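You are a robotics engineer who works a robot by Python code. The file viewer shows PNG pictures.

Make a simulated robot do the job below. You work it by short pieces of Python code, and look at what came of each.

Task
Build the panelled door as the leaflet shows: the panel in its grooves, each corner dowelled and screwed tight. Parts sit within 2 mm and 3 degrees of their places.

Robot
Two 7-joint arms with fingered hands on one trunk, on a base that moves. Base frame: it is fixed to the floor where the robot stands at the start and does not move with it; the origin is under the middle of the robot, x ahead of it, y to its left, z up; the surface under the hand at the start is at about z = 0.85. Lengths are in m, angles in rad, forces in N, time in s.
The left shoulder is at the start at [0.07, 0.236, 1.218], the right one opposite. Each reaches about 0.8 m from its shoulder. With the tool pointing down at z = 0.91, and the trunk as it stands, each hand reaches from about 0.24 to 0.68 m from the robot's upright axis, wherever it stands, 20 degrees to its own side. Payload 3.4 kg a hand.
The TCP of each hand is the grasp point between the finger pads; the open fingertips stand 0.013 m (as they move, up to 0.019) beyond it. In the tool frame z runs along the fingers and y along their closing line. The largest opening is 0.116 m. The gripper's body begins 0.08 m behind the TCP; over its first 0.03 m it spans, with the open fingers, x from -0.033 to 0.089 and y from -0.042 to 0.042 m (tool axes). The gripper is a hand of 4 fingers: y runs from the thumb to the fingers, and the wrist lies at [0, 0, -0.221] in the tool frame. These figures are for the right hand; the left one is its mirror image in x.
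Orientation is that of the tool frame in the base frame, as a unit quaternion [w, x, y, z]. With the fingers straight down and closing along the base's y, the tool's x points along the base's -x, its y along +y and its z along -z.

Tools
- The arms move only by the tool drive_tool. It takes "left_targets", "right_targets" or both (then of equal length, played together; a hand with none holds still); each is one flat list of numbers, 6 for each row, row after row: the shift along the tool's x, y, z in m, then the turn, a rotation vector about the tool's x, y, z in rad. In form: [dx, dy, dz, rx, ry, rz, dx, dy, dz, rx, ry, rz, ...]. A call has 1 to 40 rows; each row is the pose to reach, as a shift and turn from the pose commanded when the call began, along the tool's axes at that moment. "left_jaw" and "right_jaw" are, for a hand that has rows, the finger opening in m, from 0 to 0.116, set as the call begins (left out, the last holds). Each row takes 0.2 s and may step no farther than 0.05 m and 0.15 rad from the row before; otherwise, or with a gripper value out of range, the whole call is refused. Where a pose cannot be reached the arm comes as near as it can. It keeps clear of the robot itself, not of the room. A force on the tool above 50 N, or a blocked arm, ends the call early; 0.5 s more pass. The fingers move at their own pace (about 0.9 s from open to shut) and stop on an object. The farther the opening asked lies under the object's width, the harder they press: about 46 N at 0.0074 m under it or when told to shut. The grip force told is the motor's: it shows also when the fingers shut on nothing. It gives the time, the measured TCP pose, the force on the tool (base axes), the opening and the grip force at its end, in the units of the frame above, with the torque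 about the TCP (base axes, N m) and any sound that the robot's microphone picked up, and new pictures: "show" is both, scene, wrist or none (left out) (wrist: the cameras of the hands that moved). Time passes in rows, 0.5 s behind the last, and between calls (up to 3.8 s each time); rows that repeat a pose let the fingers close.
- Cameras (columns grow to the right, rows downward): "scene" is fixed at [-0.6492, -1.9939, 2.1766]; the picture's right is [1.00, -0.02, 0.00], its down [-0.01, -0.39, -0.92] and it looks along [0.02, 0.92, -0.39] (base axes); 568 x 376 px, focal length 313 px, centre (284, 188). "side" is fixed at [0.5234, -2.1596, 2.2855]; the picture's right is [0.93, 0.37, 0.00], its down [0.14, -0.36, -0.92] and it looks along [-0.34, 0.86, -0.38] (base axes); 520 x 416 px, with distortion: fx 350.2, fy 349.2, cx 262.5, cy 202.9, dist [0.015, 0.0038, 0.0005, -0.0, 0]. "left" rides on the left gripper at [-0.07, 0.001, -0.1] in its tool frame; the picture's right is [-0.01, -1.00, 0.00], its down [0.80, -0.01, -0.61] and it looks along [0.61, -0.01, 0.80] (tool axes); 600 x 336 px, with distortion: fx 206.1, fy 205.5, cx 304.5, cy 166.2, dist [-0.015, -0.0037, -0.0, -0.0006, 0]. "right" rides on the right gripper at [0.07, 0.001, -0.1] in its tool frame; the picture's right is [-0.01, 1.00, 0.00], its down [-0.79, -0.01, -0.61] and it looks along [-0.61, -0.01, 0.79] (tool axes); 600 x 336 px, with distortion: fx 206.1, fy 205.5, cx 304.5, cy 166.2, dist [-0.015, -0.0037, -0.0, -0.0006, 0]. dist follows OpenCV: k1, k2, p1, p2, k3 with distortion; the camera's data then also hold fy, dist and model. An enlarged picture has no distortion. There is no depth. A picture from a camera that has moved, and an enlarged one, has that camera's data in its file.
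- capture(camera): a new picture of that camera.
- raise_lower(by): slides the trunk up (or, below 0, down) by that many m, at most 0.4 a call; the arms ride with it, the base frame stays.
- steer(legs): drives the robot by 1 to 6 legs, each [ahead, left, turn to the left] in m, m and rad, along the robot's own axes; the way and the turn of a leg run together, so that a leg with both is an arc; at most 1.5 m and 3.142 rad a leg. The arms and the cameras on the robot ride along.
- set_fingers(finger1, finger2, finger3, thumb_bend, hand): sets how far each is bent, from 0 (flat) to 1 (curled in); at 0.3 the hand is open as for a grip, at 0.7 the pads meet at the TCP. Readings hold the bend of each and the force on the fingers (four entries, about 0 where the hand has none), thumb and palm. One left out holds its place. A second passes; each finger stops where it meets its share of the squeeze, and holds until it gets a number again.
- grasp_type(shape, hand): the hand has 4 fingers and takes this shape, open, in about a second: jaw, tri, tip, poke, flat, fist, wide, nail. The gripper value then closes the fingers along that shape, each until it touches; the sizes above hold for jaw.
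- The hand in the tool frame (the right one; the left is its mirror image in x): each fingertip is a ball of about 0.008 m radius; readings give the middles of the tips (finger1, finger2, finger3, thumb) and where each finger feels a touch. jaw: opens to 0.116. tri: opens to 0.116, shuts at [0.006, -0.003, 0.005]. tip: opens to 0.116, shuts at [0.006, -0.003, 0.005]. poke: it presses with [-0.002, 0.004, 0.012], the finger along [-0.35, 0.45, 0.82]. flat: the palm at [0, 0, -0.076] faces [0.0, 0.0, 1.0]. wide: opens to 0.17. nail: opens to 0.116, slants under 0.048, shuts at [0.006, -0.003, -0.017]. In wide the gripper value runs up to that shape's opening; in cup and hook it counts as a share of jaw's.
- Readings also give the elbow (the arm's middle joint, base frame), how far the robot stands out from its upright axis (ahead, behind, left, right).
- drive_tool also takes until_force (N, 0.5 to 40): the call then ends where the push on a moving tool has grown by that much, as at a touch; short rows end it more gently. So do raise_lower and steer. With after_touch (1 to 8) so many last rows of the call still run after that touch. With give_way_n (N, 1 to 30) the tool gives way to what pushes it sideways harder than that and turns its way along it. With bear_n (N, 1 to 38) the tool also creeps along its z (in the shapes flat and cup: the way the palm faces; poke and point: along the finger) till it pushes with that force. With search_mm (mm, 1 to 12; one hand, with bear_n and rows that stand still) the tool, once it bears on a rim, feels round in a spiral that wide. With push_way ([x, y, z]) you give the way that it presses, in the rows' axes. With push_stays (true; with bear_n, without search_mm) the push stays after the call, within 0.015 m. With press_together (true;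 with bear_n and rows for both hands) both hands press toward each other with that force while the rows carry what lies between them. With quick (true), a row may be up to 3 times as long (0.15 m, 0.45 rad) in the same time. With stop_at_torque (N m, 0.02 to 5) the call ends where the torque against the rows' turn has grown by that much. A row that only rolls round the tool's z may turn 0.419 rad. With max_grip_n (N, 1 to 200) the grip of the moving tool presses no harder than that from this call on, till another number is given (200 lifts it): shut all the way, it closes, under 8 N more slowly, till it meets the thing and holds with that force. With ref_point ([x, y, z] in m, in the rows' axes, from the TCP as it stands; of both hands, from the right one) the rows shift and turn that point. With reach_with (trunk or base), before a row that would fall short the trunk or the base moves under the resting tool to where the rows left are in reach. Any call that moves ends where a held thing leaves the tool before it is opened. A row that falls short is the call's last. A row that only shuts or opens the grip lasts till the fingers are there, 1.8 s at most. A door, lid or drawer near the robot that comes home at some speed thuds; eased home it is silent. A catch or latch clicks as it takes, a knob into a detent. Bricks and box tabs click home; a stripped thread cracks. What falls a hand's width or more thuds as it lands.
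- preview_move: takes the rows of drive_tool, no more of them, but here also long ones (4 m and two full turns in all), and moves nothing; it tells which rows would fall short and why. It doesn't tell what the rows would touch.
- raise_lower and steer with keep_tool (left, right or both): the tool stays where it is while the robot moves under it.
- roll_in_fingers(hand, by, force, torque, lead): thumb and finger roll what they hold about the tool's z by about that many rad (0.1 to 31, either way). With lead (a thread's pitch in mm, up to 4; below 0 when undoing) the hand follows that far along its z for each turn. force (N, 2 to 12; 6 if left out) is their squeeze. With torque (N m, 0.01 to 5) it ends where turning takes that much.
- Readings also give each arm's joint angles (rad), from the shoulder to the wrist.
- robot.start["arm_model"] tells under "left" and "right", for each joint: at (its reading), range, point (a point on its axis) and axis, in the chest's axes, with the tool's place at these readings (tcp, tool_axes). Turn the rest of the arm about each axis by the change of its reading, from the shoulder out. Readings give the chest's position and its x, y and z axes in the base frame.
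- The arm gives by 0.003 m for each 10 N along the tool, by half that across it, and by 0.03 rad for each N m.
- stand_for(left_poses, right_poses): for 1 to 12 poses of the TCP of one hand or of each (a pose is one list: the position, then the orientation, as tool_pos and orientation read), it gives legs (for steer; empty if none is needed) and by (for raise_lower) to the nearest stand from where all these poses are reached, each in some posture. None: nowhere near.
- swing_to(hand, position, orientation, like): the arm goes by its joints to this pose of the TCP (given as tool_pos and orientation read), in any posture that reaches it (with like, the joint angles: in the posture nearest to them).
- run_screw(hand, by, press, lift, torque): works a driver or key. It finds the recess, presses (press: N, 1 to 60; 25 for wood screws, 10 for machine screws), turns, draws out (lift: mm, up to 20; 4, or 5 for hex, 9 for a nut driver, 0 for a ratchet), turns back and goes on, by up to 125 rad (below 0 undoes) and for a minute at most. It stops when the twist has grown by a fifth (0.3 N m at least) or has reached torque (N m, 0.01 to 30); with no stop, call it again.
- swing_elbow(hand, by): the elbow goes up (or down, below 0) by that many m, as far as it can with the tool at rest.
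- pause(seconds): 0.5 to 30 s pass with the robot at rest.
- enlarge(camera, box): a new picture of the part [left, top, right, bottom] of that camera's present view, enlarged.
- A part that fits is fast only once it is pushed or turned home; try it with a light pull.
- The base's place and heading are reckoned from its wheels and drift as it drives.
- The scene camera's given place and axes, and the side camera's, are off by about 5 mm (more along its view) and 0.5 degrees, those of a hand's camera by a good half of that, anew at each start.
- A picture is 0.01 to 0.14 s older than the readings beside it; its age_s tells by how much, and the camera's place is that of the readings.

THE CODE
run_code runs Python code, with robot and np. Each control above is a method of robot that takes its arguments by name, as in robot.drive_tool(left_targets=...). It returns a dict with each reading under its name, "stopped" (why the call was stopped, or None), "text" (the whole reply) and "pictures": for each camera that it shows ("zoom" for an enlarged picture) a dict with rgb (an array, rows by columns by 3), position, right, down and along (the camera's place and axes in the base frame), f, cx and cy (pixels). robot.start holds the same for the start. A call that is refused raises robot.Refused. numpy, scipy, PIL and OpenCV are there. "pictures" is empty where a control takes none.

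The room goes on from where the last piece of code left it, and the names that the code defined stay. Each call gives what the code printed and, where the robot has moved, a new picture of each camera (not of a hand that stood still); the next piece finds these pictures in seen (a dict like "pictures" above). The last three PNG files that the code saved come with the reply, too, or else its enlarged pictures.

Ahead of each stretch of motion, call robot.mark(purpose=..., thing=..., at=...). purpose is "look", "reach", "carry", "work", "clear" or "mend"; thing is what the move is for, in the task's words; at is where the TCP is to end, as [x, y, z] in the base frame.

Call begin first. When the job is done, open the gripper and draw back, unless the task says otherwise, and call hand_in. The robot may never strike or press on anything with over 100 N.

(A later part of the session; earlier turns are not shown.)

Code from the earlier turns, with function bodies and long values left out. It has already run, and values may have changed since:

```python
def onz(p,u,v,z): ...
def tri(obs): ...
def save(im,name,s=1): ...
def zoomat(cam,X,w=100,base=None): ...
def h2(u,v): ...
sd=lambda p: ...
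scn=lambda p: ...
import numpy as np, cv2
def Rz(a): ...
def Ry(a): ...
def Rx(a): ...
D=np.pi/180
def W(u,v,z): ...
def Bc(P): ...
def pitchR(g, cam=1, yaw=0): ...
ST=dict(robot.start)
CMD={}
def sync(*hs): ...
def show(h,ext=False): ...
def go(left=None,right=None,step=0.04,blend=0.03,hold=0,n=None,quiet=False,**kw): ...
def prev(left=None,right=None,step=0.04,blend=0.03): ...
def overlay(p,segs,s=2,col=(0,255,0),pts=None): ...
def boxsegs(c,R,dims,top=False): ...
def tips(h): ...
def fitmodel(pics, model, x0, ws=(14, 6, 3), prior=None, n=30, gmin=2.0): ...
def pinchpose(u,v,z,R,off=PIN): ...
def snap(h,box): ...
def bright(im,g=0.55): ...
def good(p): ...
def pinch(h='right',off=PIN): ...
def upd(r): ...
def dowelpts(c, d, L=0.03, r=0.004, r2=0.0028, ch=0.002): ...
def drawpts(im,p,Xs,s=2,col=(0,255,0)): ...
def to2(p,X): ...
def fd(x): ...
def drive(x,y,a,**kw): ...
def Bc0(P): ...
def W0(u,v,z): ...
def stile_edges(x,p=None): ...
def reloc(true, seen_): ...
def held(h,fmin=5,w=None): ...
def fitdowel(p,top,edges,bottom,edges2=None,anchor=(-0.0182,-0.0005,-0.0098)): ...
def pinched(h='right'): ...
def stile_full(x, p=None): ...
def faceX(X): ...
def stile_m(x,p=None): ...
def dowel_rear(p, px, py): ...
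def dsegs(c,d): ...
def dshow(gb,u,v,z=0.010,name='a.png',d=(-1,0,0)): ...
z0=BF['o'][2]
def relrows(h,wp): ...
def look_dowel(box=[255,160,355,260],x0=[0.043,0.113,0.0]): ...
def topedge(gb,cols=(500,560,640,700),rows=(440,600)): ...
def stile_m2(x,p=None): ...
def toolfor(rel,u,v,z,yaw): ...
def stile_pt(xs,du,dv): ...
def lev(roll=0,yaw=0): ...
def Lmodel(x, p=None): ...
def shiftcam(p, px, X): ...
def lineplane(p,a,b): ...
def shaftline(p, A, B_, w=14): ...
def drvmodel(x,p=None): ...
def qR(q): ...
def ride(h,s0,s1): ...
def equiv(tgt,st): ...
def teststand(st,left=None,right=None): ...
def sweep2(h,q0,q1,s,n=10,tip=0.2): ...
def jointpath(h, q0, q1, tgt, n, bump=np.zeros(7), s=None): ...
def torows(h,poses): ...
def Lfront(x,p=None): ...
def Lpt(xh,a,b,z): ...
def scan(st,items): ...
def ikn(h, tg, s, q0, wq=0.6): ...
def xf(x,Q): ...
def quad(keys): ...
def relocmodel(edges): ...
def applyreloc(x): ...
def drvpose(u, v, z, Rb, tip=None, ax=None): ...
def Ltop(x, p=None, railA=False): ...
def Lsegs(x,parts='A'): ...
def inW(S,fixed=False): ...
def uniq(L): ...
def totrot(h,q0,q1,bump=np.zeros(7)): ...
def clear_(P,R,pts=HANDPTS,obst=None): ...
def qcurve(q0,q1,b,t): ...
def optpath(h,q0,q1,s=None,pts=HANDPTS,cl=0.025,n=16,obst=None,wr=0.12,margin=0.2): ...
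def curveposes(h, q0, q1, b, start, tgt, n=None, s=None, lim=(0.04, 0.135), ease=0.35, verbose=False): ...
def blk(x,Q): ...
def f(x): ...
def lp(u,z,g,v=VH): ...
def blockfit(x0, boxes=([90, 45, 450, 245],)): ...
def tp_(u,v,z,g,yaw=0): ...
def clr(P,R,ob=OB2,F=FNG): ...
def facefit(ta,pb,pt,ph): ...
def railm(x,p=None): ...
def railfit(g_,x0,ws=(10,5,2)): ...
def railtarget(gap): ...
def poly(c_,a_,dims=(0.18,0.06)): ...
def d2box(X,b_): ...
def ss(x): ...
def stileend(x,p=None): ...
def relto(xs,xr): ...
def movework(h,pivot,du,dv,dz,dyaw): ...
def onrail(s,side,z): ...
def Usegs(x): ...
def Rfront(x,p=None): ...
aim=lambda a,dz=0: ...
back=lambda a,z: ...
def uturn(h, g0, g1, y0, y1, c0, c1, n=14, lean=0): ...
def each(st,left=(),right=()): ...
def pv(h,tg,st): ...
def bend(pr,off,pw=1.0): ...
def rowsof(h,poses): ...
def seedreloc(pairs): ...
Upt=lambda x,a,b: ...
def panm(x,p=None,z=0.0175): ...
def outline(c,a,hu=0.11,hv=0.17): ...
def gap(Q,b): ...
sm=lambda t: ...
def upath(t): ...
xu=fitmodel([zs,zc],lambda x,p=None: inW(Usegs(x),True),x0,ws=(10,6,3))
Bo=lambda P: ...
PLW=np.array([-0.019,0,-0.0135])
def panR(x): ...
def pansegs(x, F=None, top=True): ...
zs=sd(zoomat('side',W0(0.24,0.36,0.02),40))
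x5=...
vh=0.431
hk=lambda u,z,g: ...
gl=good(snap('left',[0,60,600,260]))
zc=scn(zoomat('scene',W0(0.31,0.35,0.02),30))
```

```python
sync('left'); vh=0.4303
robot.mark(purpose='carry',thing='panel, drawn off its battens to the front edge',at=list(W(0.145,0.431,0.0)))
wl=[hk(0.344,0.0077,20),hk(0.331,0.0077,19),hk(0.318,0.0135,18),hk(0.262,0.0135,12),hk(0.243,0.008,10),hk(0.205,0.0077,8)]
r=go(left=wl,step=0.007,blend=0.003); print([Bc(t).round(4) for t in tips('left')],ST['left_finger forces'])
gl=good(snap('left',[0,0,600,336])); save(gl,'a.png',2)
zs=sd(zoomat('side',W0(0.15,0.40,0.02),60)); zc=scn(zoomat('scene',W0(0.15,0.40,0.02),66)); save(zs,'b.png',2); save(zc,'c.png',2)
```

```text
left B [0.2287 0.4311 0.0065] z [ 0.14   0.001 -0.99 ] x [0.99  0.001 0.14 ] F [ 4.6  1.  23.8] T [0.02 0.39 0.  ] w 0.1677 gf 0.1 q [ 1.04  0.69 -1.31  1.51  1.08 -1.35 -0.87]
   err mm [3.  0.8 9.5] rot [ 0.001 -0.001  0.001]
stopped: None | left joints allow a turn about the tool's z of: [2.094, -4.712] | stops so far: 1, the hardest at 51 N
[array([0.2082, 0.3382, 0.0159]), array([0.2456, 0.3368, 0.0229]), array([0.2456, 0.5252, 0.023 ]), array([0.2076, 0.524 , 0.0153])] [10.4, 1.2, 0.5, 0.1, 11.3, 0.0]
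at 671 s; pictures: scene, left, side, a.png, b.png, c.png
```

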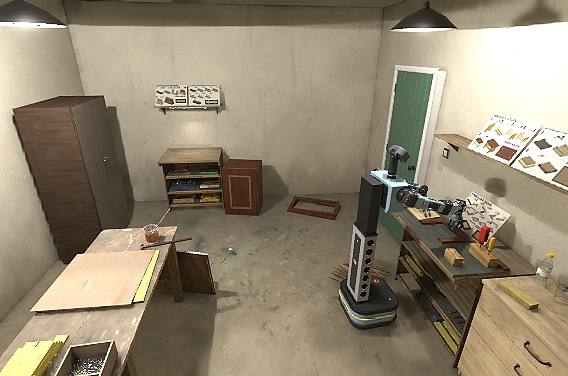

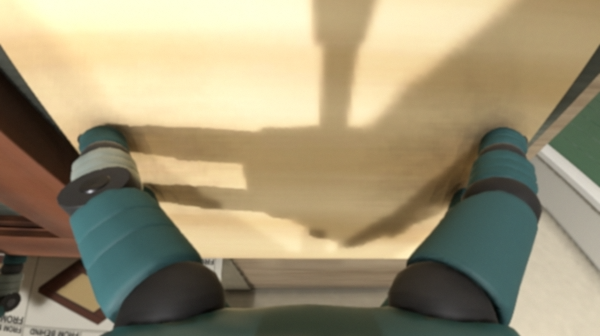

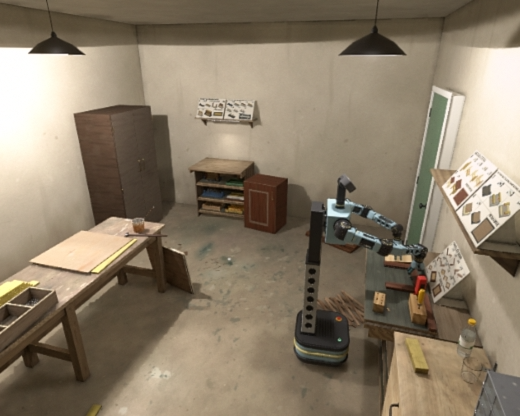

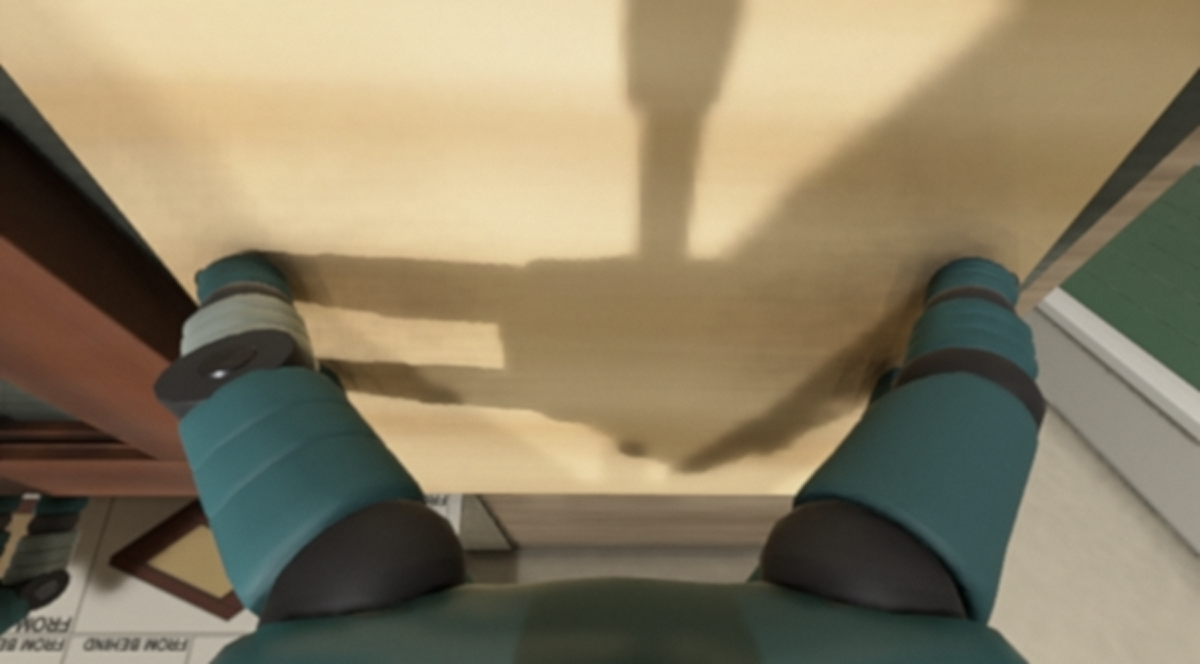

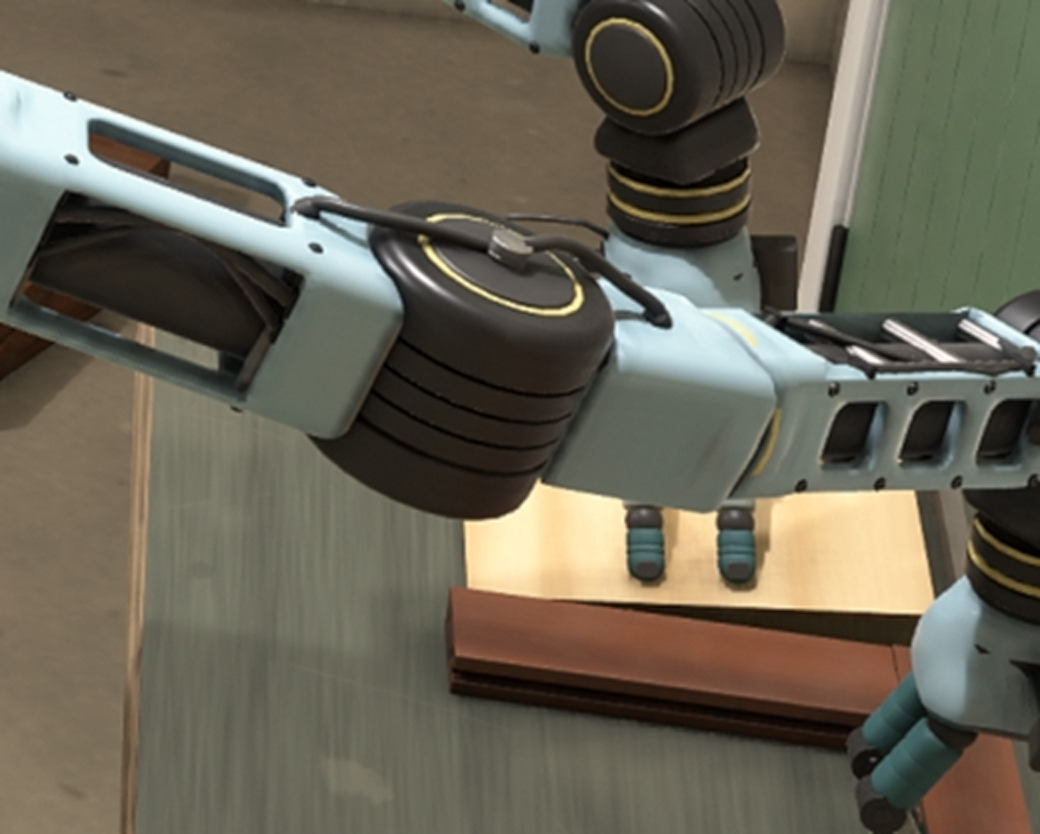

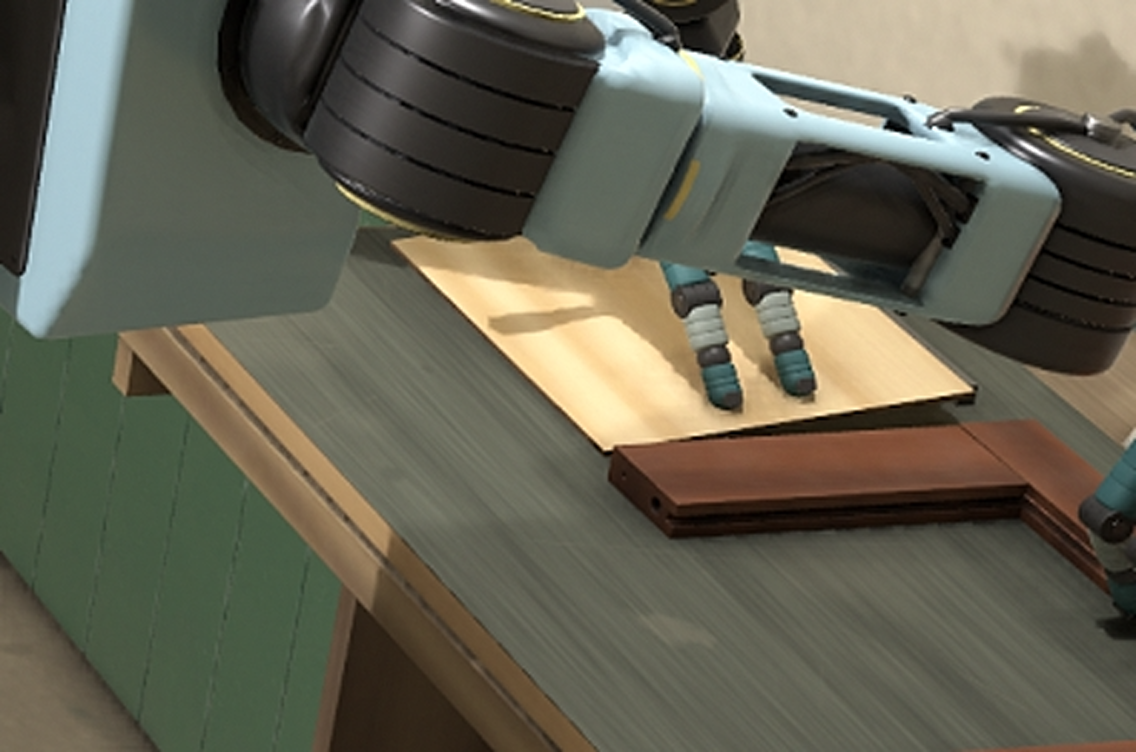

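```python
sync('left'); P,R=CMD['left']
robot.mark(purpose='mend',thing='panel: tips rode over, hook its far edge again',at=list(hk(0.345,0.008,16)[0]))
r=upd(robot.drive_tool(left_targets=relrows('left',[(0,0,0.012),(0.004,0,0.026),(0.02,0,0.037)]))); sync('left'); show('left')
wl=[hk(0.29,0.05,12),hk(0.344,0.045,17)]
r=prev(left=wl+[hk(0.344,0.008,17)],step=0.025,blend=0.01)
if r['text'].startswith('every row is in reach'): r=go(left=wl,step=0.025,blend=0.01)
gl=good(snap('left',[0,0,600,336]))
zs=sd(zoomat('side',W0(0.24,0.36,0.02),40)); zc=scn(zoomat('scene',W0(0.24,0.36,0.02),50))
save(gl,'a.png',2); save(zs,'b.png',2); save(zc,'c.png',2)
```

```text
left B [0.2449 0.4327 0.0338] z [ 0.142  0.003 -0.99 ] x [0.99  0.001 0.142] F [0.2 0.3 0.7] T [0.01 0.03 0.01] w 0.1699 gf 0.0 q [ 1.1   0.67 -1.28  1.49  1.11 -1.41 -0.9 ]
every row is in reach | left fingertips at the last pose, as now bent (base frame): [[0.751, 0.364, 0.878], [0.787, 0.367, 0.89], [0.769, 0.554, 0.891], [0.734, 0.552, 0.88]]
left B [0.3687 0.4268 0.0384] z [ 0.287  0.002 -0.958] x [ 0.958 -0.002  0.287] F [ 0.2  0.3 -0.2] T [-0.03  0.02 -0.04] w 0.1699 gf 0.0 q [ 1.21  0.3  -1.25  0.82  1.06 -1.2  -1.18]
   err mm [ 2.6 -3.5  0.8] rot [ 0.002  0.005 -0.002]
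stopped: None | left joints allow a turn about the tool's z of: [1.745, -4.363] | stops so far: 1, the hardest at 51 N
at 674 s; pictures: scene, left, side, a.png, b.png, c.png
```

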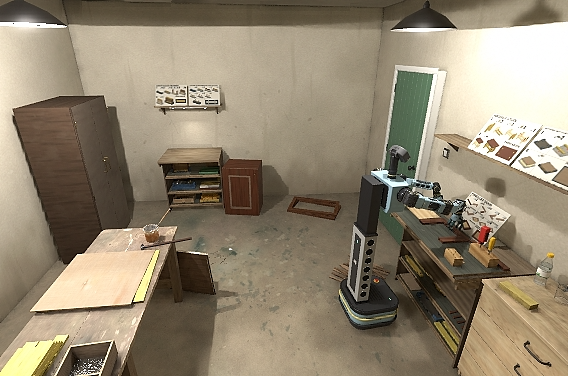

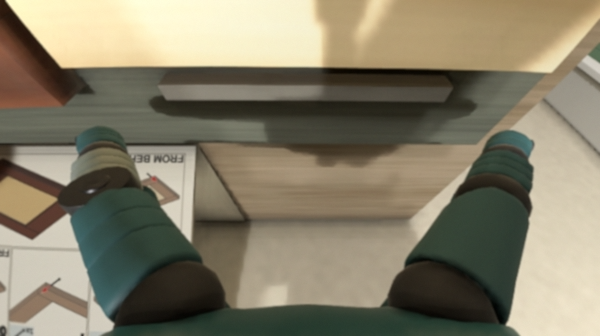

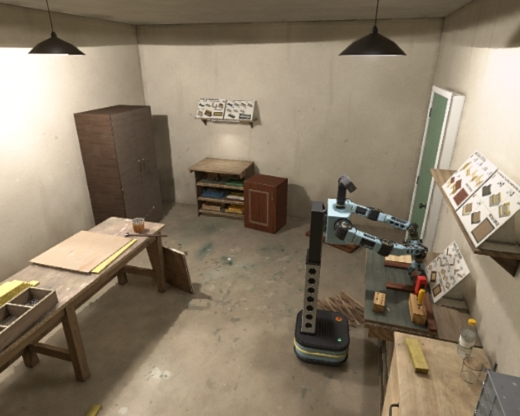

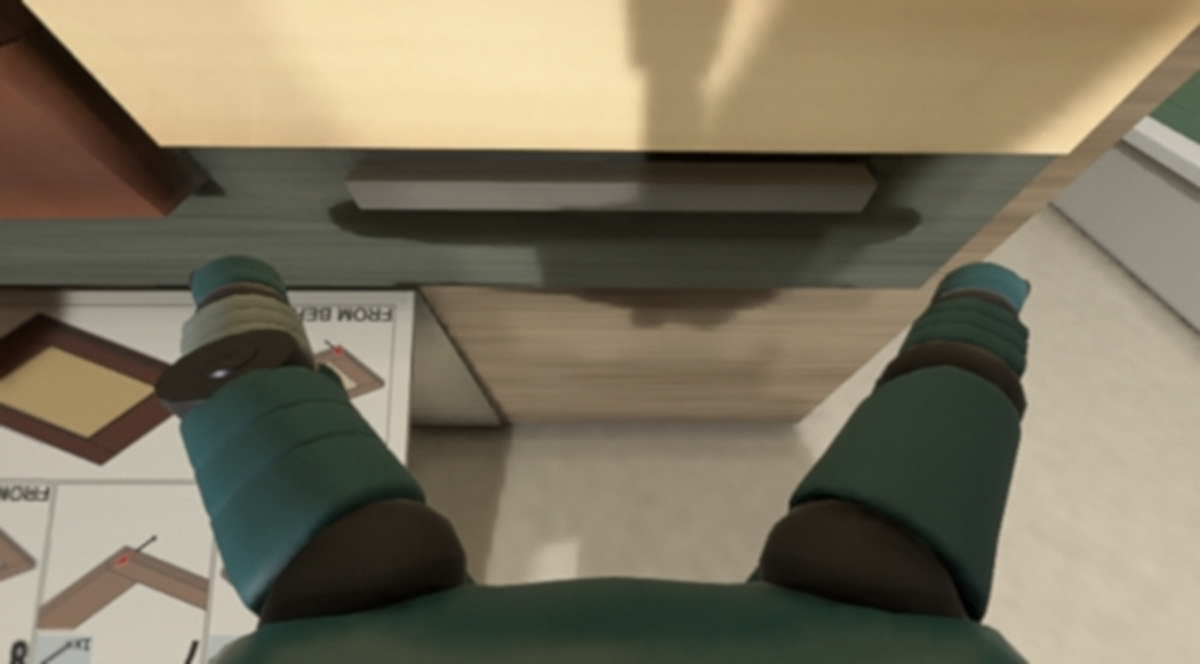

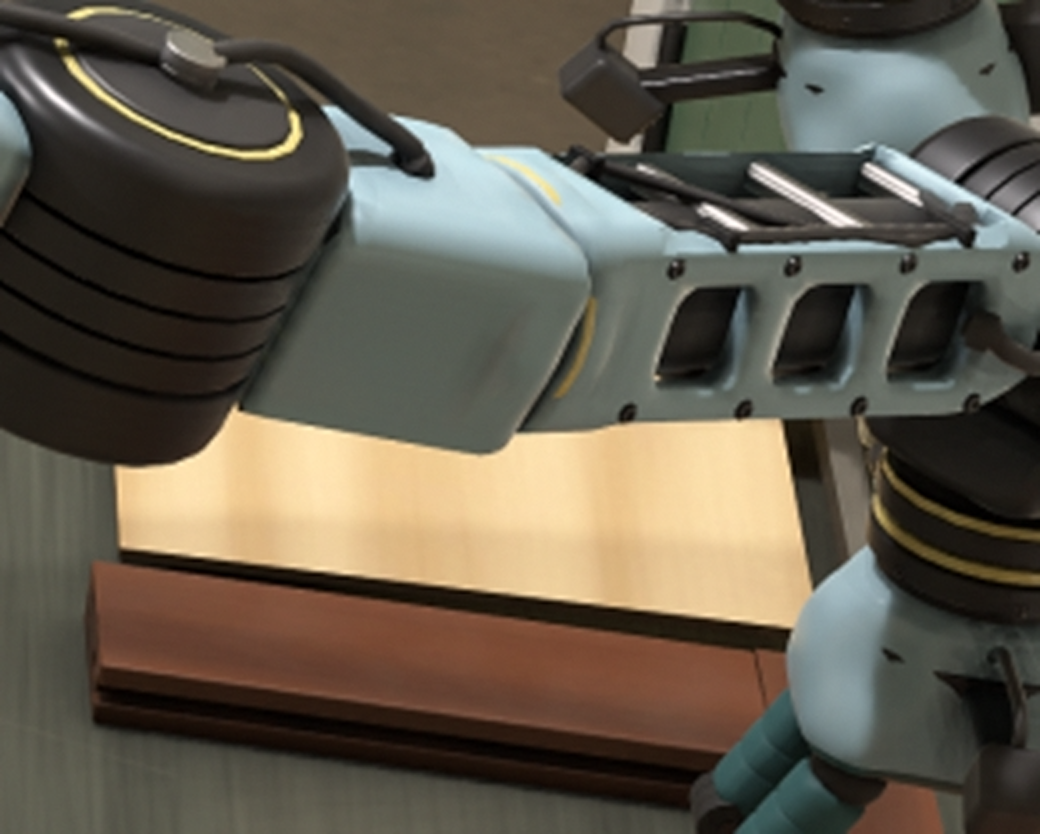

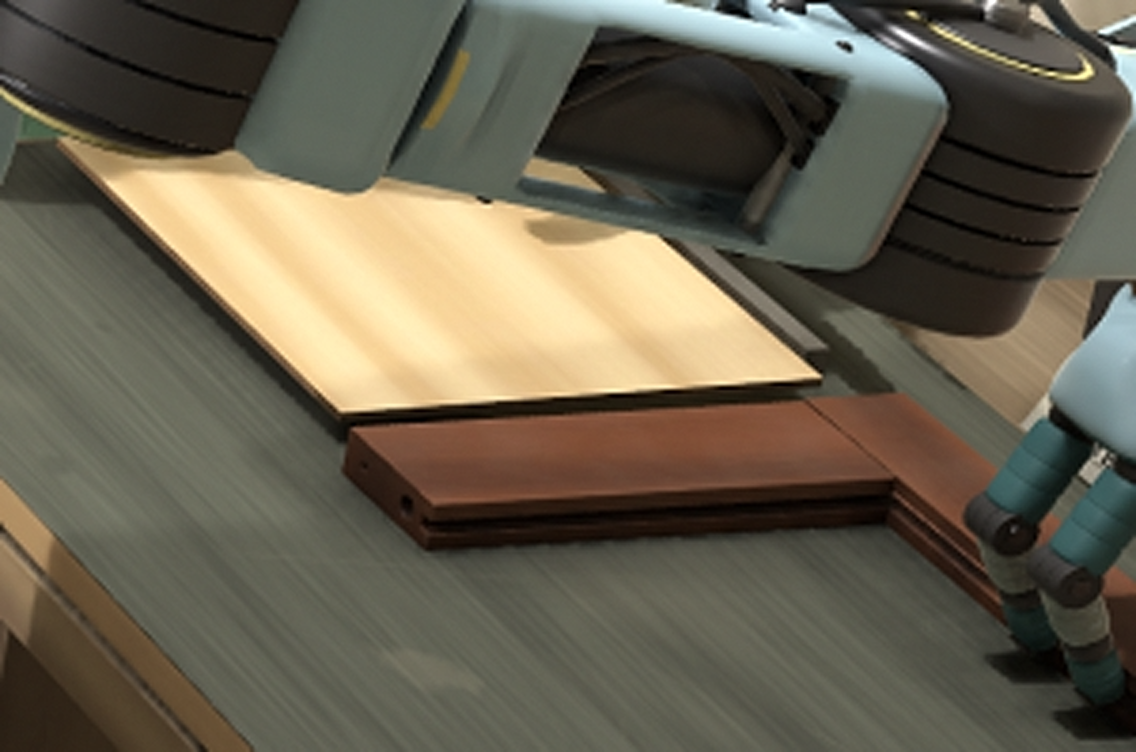

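```python
x5=fitmodel([zs,zc,gl],lambda x,p=None: pansegs(x,W if p is gl else W0),np.array([0.23,0.43,0,0.014,0.0]),ws=(14,8,4,2),prior=[1,1,1,1,1])
print('batten top', [Bc(onz(gl,*h2(*px),z0+0.012)).round(4) for px in [(346,181),(360,210),(861,212),(878,185)]],'foot',[Bc(onz(gl,*h2(*px),z0)).round(4) for px in [(360,160),(868,163)]])
sync('left'); vh=0.4305
r=go(left=[hk(0.341,0.012,16),hk(0.335,0.008,15),hk(0.29,0.008,6)],step=0.009,blend=0.004,until_force=6); print([Bc(t).round(4) for t in tips('left')],ST['left_finger forces'])
gl=good(snap('left',[0,0,600,336]))
zs=sd(zoomat('side',W0(0.2,0.36,0.02),44)); zc=scn(zoomat('scene',W0(0.2,0.36,0.02),54))
save(gl,'a.png',2); save(zs,'b.png',2); save(zc,'c.png',2)
```

```text
fit [ 0.2293  0.4279 -0.0003  0.0174 -0.0207] n 151 inl 126 med 0.23
batten top [array([0.3376, 0.3474, 0.012 ]), array([0.348 , 0.3459, 0.012 ]), array([0.3478, 0.51  , 0.012 ]), array([0.3379, 0.5097, 0.012 ])] foot [array([0.3378, 0.3468, 0.    ]), array([0.3377, 0.5115, 0.    ])]
left B [ 0.3129  0.4311 -0.0055] z [ 0.108 -0.003 -0.994] x [0.994 0.001 0.108] F [-0.5 -0.3  0.4] T [-0.03  0.   -0.02] w 0.1699 gf 0.0 q [ 1.14  0.36 -1.29  0.89  1.14 -1.31 -1.16]
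   err mm [ 2.6  0.6 -2.1] rot [-0.003 -0.003  0.001]
stopped: None | left joints allow a turn about the tool's z of: [1.745, -4.363] | stops so far: 1, the hardest at 51 N
[array([0.2931, 0.3378, 0.0065]), array([0.3305, 0.3375, 0.0106]), array([0.3303, 0.5252, 0.0101]), array([0.292 , 0.5295, 0.0091])] [0.2, 0.0, 0.0, 0.0, 0.2, 0.0]
at 678 s; pictures: scene, left, side, a.png, b.png, c.png
```

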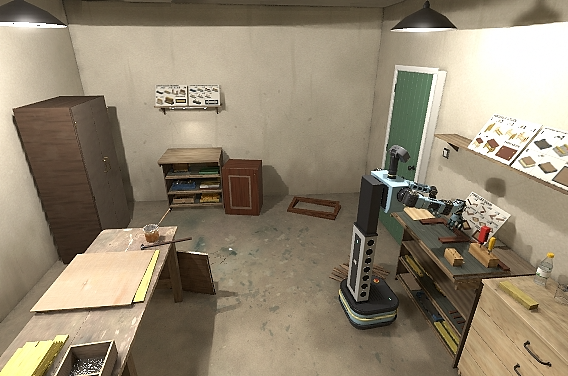

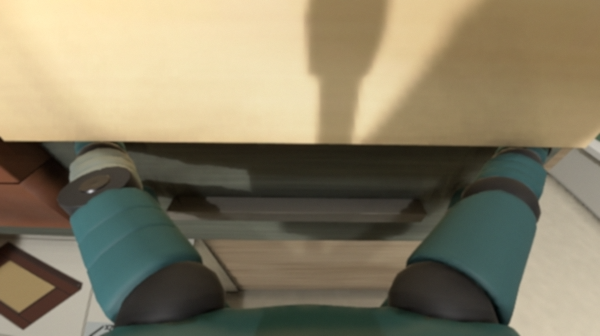

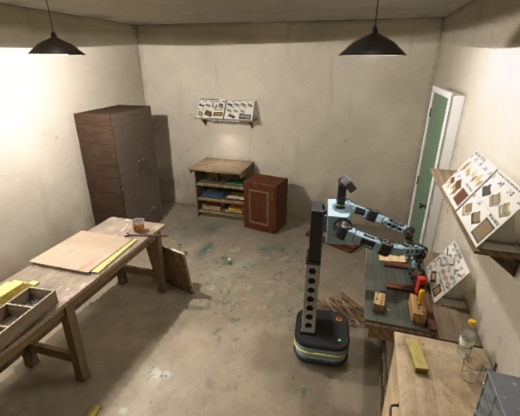

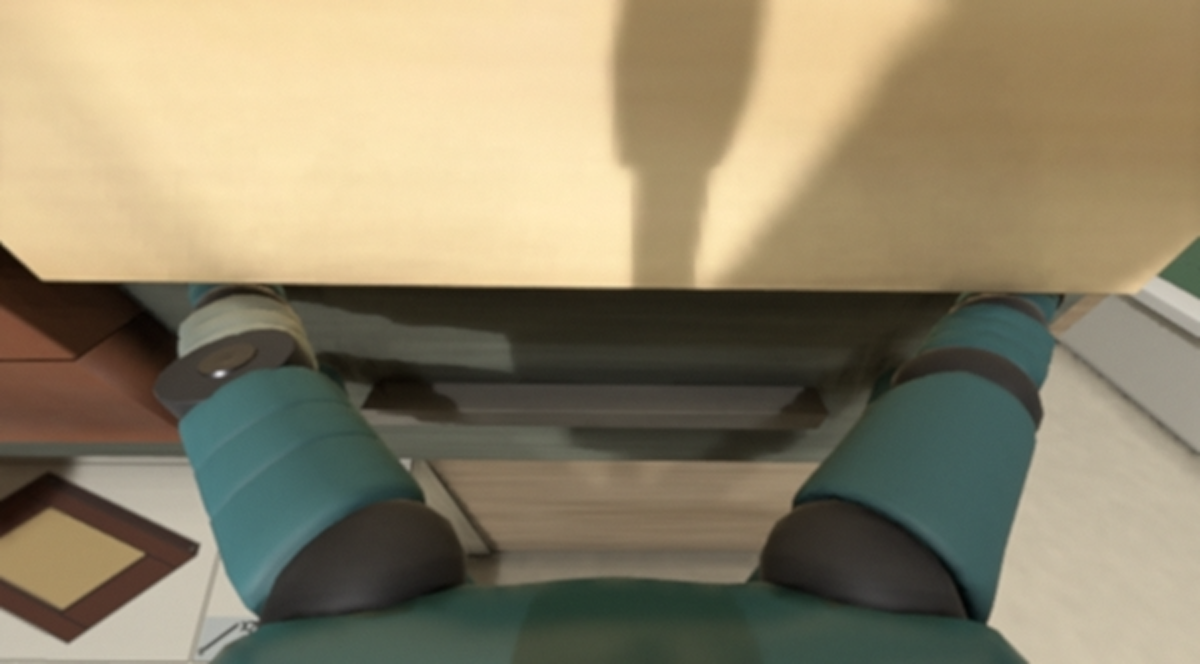

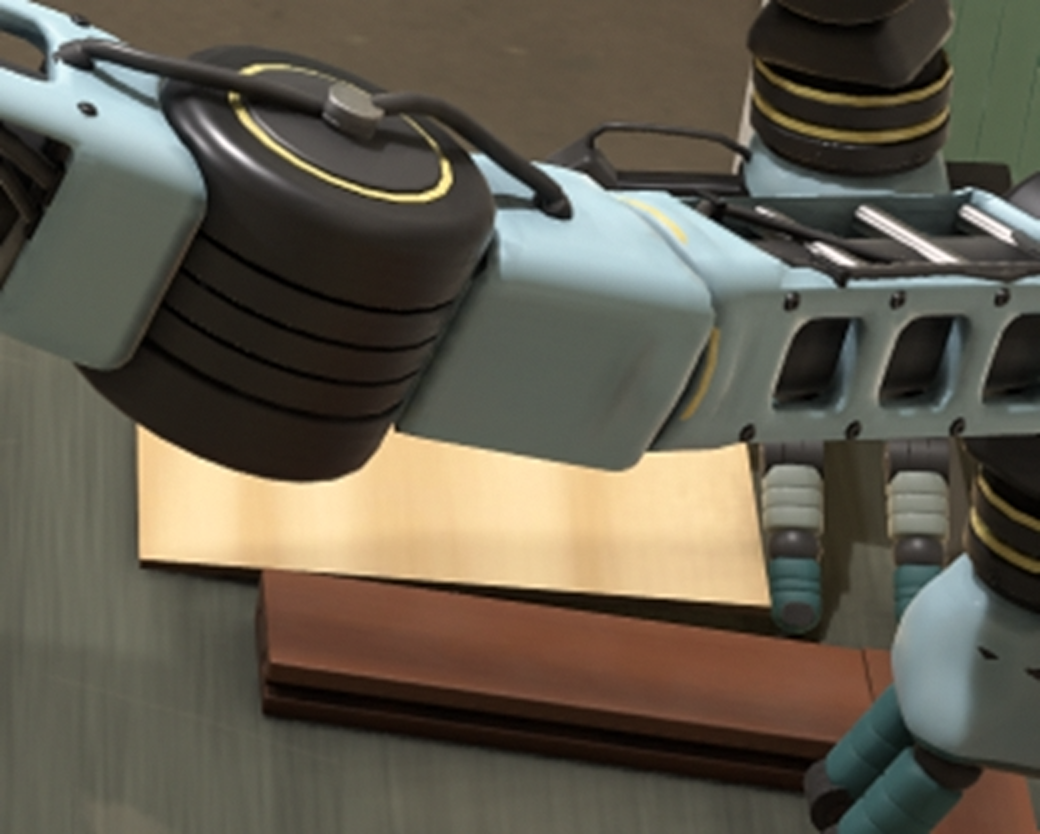

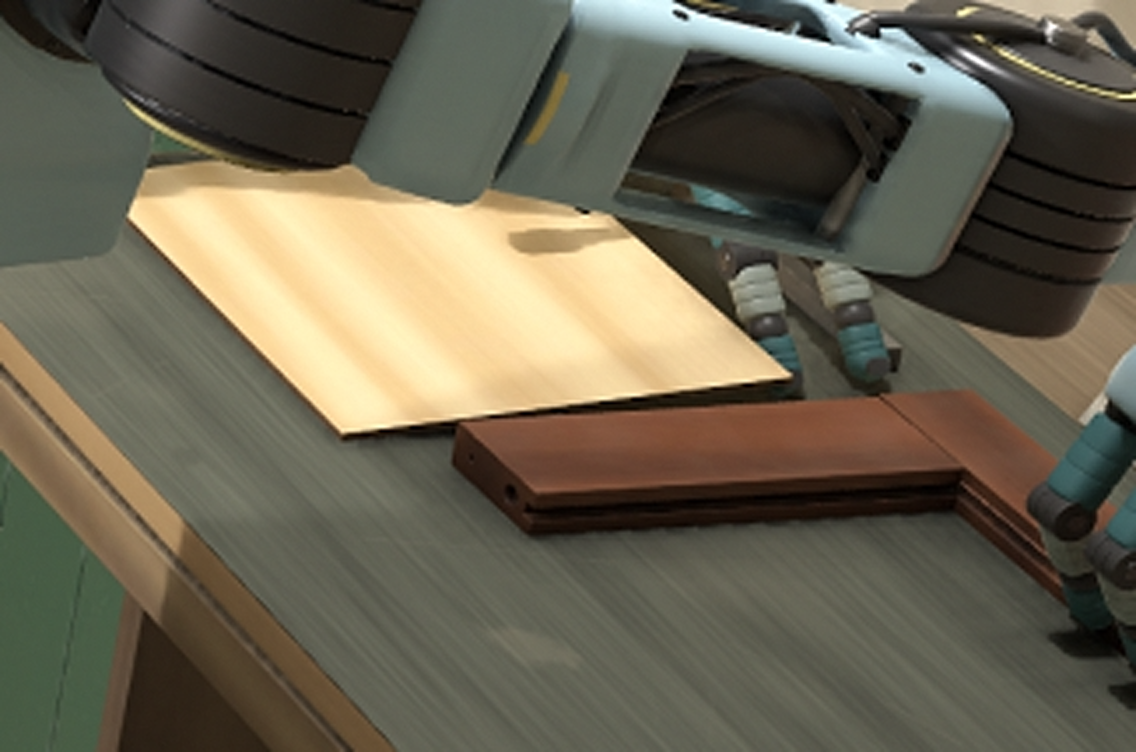

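```python
sync('left'); vh=0.429
robot.mark(purpose='carry',thing='panel to the front edge',at=list(hk(0.126,0.007,5)[0]))
r=go(left=[hk(0.27,0.0065,5),hk(0.175,0.0065,5)],step=0.008,blend=0.004,until_force=6); print([Bc(t).round(4) for t in tips('left')],ST['left_finger forces'])
gl=good(snap('left',[0,0,600,336]))
zs=sd(zoomat('side',W0(0.1,0.36,0.02),54)); zc=scn(zoomat('scene',W0(0.1,0.36,0.02),64))
save(gl,'a.png',2); save(zs,'b.png',2); save(zc,'c.png',2)
```

```text
left B [ 0.192   0.4312 -0.0059] z [ 0.086 -0.    -0.996] x [0.996 0.003 0.086] F [ 1.  -0.5  0.5] T [ 0.    0.04 -0.01] w 0.1695 gf 0.1 q [ 0.98  0.76 -1.29  1.64  1.08 -1.39 -0.82]
   err mm [-3.1  2.2 -0.6] rot [-0.     0.001  0.003]
stopped: None | left joints allow a turn about the tool's z of: [2.269, -4.712] | stops so far: 1, the hardest at 51 N
[array([0.1728, 0.337 , 0.005 ]), array([0.2101, 0.3376, 0.0095]), array([0.2096, 0.5253, 0.0096]), array([0.1716, 0.5258, 0.0062])] [0.5, 0.2, 0.0, 0.1, 0.3, 0.0]
at 684 s; pictures: scene, left, side, a.png, b.png, c.png
```

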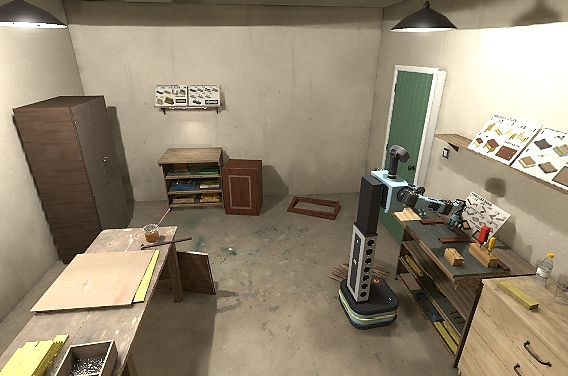

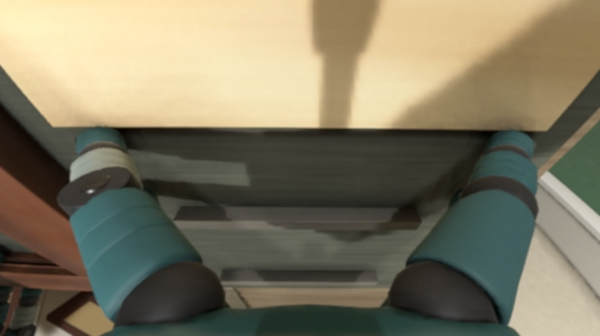

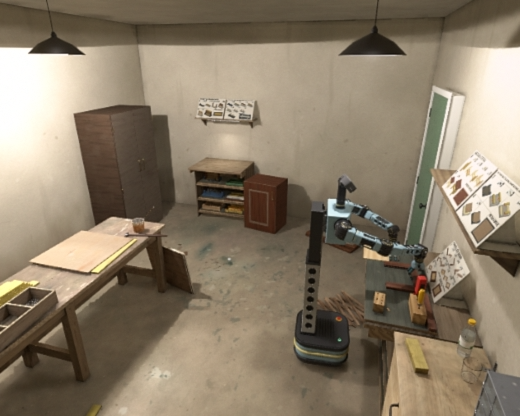

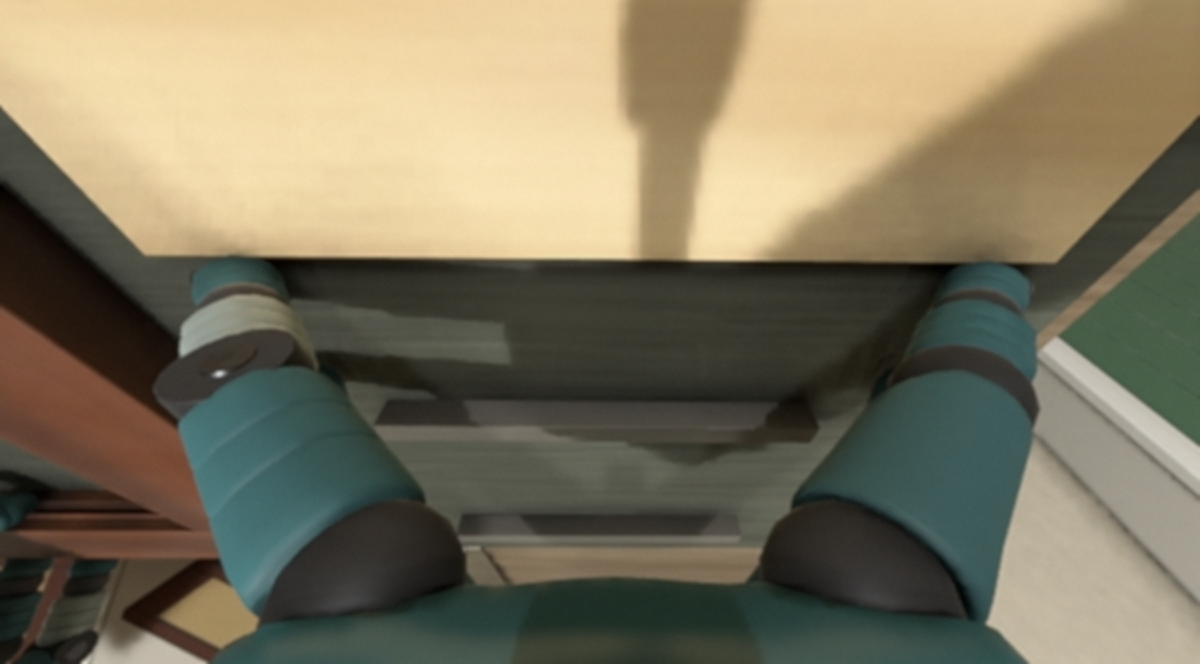

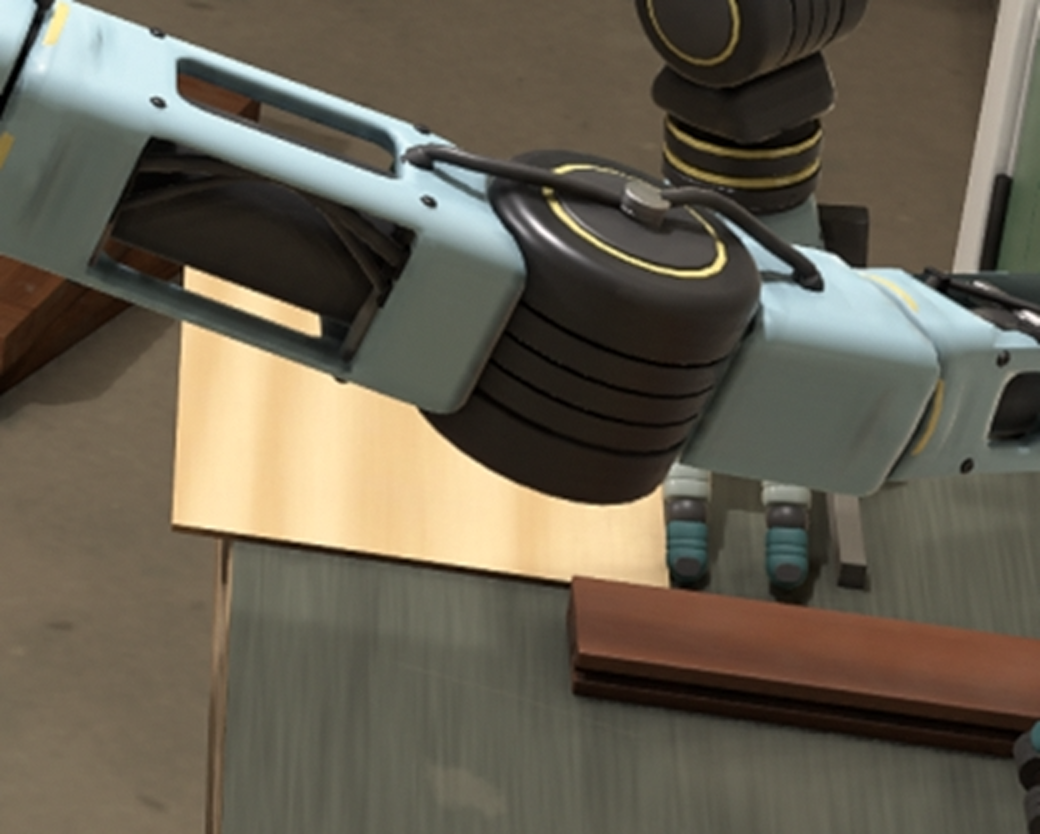

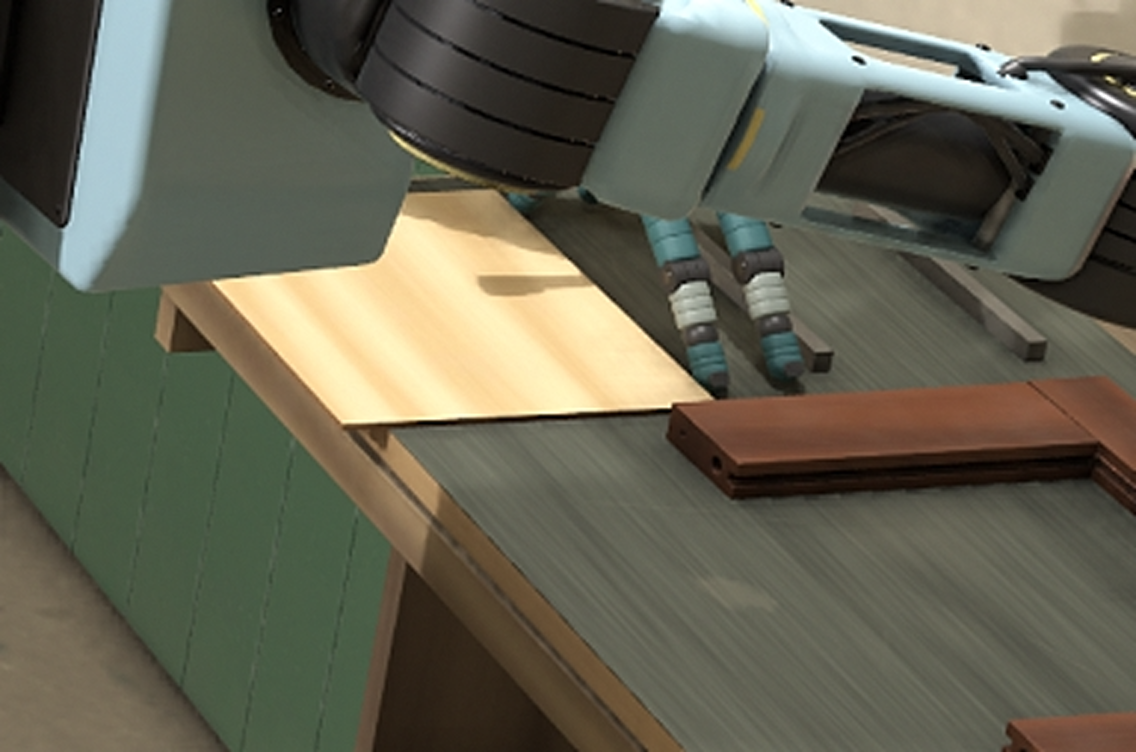

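```python
flatp=lambda x,F: pansegs([x[0],x[1],x[2],0.002,0],F)
xp0=fitmodel([zs,zc],lambda x,p=None: flatp(x,W0),np.array([0.07,0.43,0]),ws=(14,8,4,2))
xpl=fitmodel([gl],lambda x,p=None: flatp(x,W),np.array([0.07,0.43,0]),ws=(8,4,2))
xe=fitmodel([zs,zc],lambda x,p=None: [(W0(x[0]+x[1]*0.05,0.05,0),W0(x[0]+x[1]*0.29,0.29,0))],np.array([0.0,0.0]),ws=(8,4,2)); print('edge at v=0.13,0.43',xe[0]+xe[1]*0.13,xe[0]+xe[1]*0.43)
zs2=sd(zoomat('side',W0(0.2,0.13,0.02),80)); zc2=scn(zoomat('scene',W0(0.2,0.13,0.02),90))
xu=fitmodel([zs2,zc2],lambda x,p=None: inW(Usegs(x),True),xu,ws=(10,6,3)); print('mouth',Upt(xu,0.22,-0.0455),Upt(xu,0.22,-0.2655),Upt(xu,0.22,-0.3255))
save(overlay(zs,flatp(xp0,W0)+[(W0(xe[0],0,0),W0(xe[0]+xe[1]*0.29,0.29,0))],2),'a.png'); save(overlay(zc2,inW(Usegs(xu),True),2),'b.png'); show('right',1)
```

```text
fit [0.0697 0.4341 0.0033] n 102 inl 84 med 0.34
fit [0.0701 0.4284 0.0005] n 33 inl 33 med 0.07
fit [ 0.003 -0.013] n 31 inl 18 med 0.77
edge at v=0.13,0.43 0.0013448864725556608 -0.002546775662533991
fit [ 0.3506 -0.026   3.1565] n 402 inl 263 med 0.49
mouth [0.1299 0.0162] [0.1266 0.2361] [0.1257 0.2961]
right B [0.3278 0.1239 0.0146] z [ 0.003 -0.006 -1.   ] x [ 0.016 -1.     0.006] F [-0.2 -1.1  0.5] T [ 0.03 -0.05  0.06] w 0.0353 gf 17.3 q [ 1.29  0.22 -1.53  0.79  1.38 -1.37 -2.46]
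   tips [[0.0186, 0.0242, 0.0036], [-0.0188, 0.0253, 0.0036], [-0.0197, -0.0243, 0.0034], [0.0193, -0.0233, 0.0037]] bend [0.59, 0.59, 0.59, 0.58] ff [16.9, 15.9, 16.5, 0.0, 16.6, 0.1]
at 684 s; pictures: a.png, b.png
```

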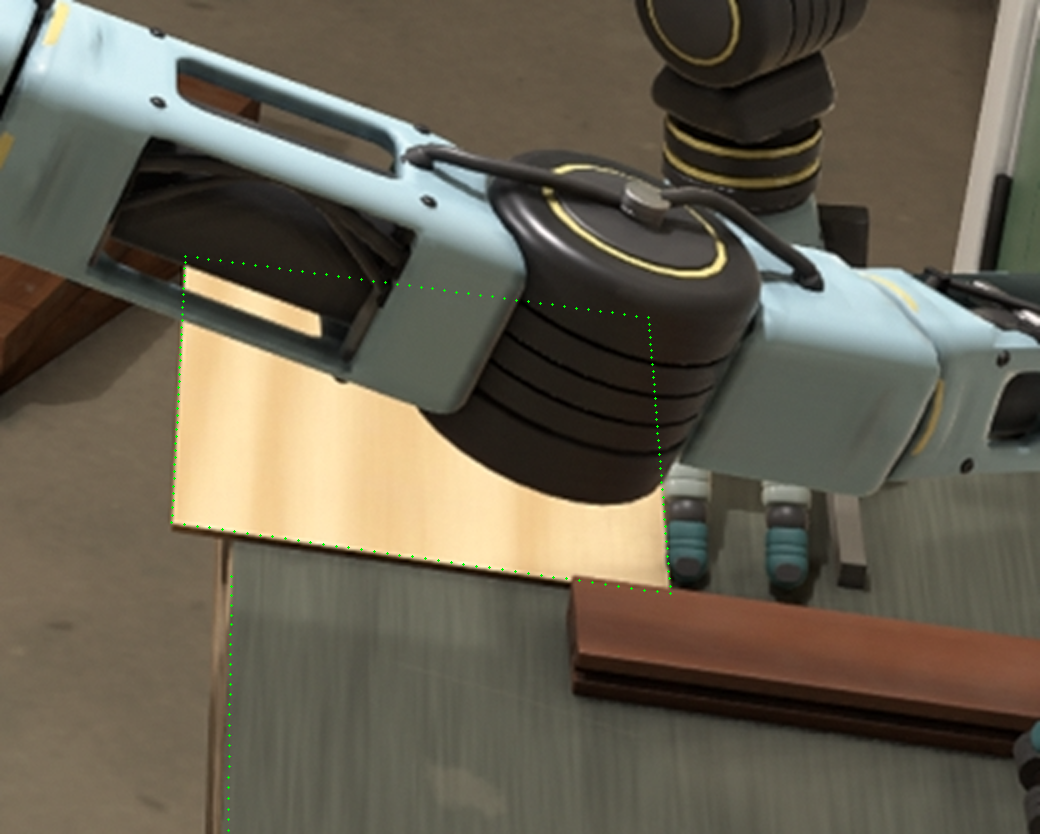

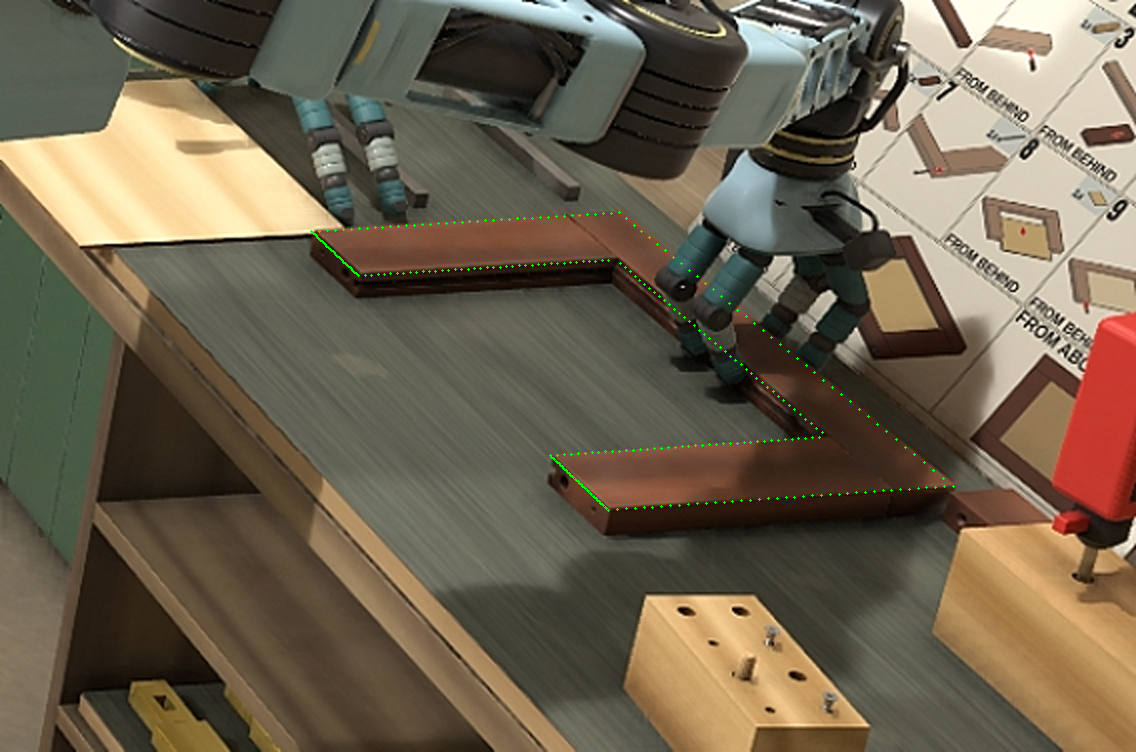

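```python
sync('left'); b0=pinch('left',PLW); vh=b0[1]
r=go(left=[hk(b0[0]-0.047,b0[2]+0.001,5)],step=0.012); print([Bc(t).round(4) for t in tips('left')],ST['left_finger forces'])
gl=good(snap('left',[0,0,600,336])); xpl=fitmodel([gl],lambda x,p=None: flatp(x,W),xpl-[0.047,0,0],ws=(8,4,2))
zs=sd(zoomat('side',W0(0.05,0.36,0.02),54)); zc=scn(zoomat('scene',W0(0.05,0.36,0.02),64))
xp0=fitmodel([zs,zc],lambda x,p=None: flatp(x,W0),xp0-[0.047,0,0],ws=(14,8,4,2))
save(overlay(zs,flatp(xp0,W0),2),'a.png'); save(overlay(gl,flatp(xpl,W),2),'b.png')
PLL=np.array([0,-0.0942,-0.0135]); Rh=lambda roll,yaw=0: Rz(yaw)@Rx(roll)@pitchR(0,1)
print(Rh(-3*D)@PLL, Rh(-3*D)@np.array([0,0.094,-0.0135]))
side=lambda u,v,z,yaw=0: pinchpose(u,v,z,Rh(-3*D,yaw),PLL)
r=prev(left=[side(0.025,0.558,0.02),side(0.025,0.558,0.006),side(0.025,0.25,0.006)])
```

```text
left B [ 0.1445  0.4304 -0.0045] z [ 0.092  0.003 -0.996] x [ 0.996 -0.007  0.092] F [1.3 0.6 1.1] T [ 0.01  0.06 -0.01] w 0.1697 gf 0.1 q [ 0.95  0.88 -1.33  1.85  1.05 -1.38 -0.72]
   err mm [-0.5 -0.7  0.4] rot [ 0.004 -0.005 -0.007]
stopped: None | left joints allow a turn about the tool's z of: [2.269, -4.712] | stops so far: 1, the hardest at 51 N
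[array([0.124 , 0.3355, 0.0072]), array([0.1616, 0.3366, 0.0106]), array([0.1629, 0.5243, 0.0115]), array([0.125 , 0.5252, 0.0079])] [1.0, 0.1, 0.0, 0.1, 0.8, 0.0]
fit [ 0.0251  0.4329 -0.0083] n 32 inl 31 med 0.12
fit [ 0.029   0.4322 -0.0083] n 122 inl 94 med 0.21
[0.     0.0948 0.0086] [ 0.     -0.0932  0.0184]
every row is in reach | left fingertips at the last pose, as now bent (base frame): [[0.437, 0.059, 0.886], [0.475, 0.063, 0.886], [0.458, 0.25, 0.877], [0.42, 0.248, 0.877]]
at 686 s; pictures: scene, left, side, a.png, b.png
```

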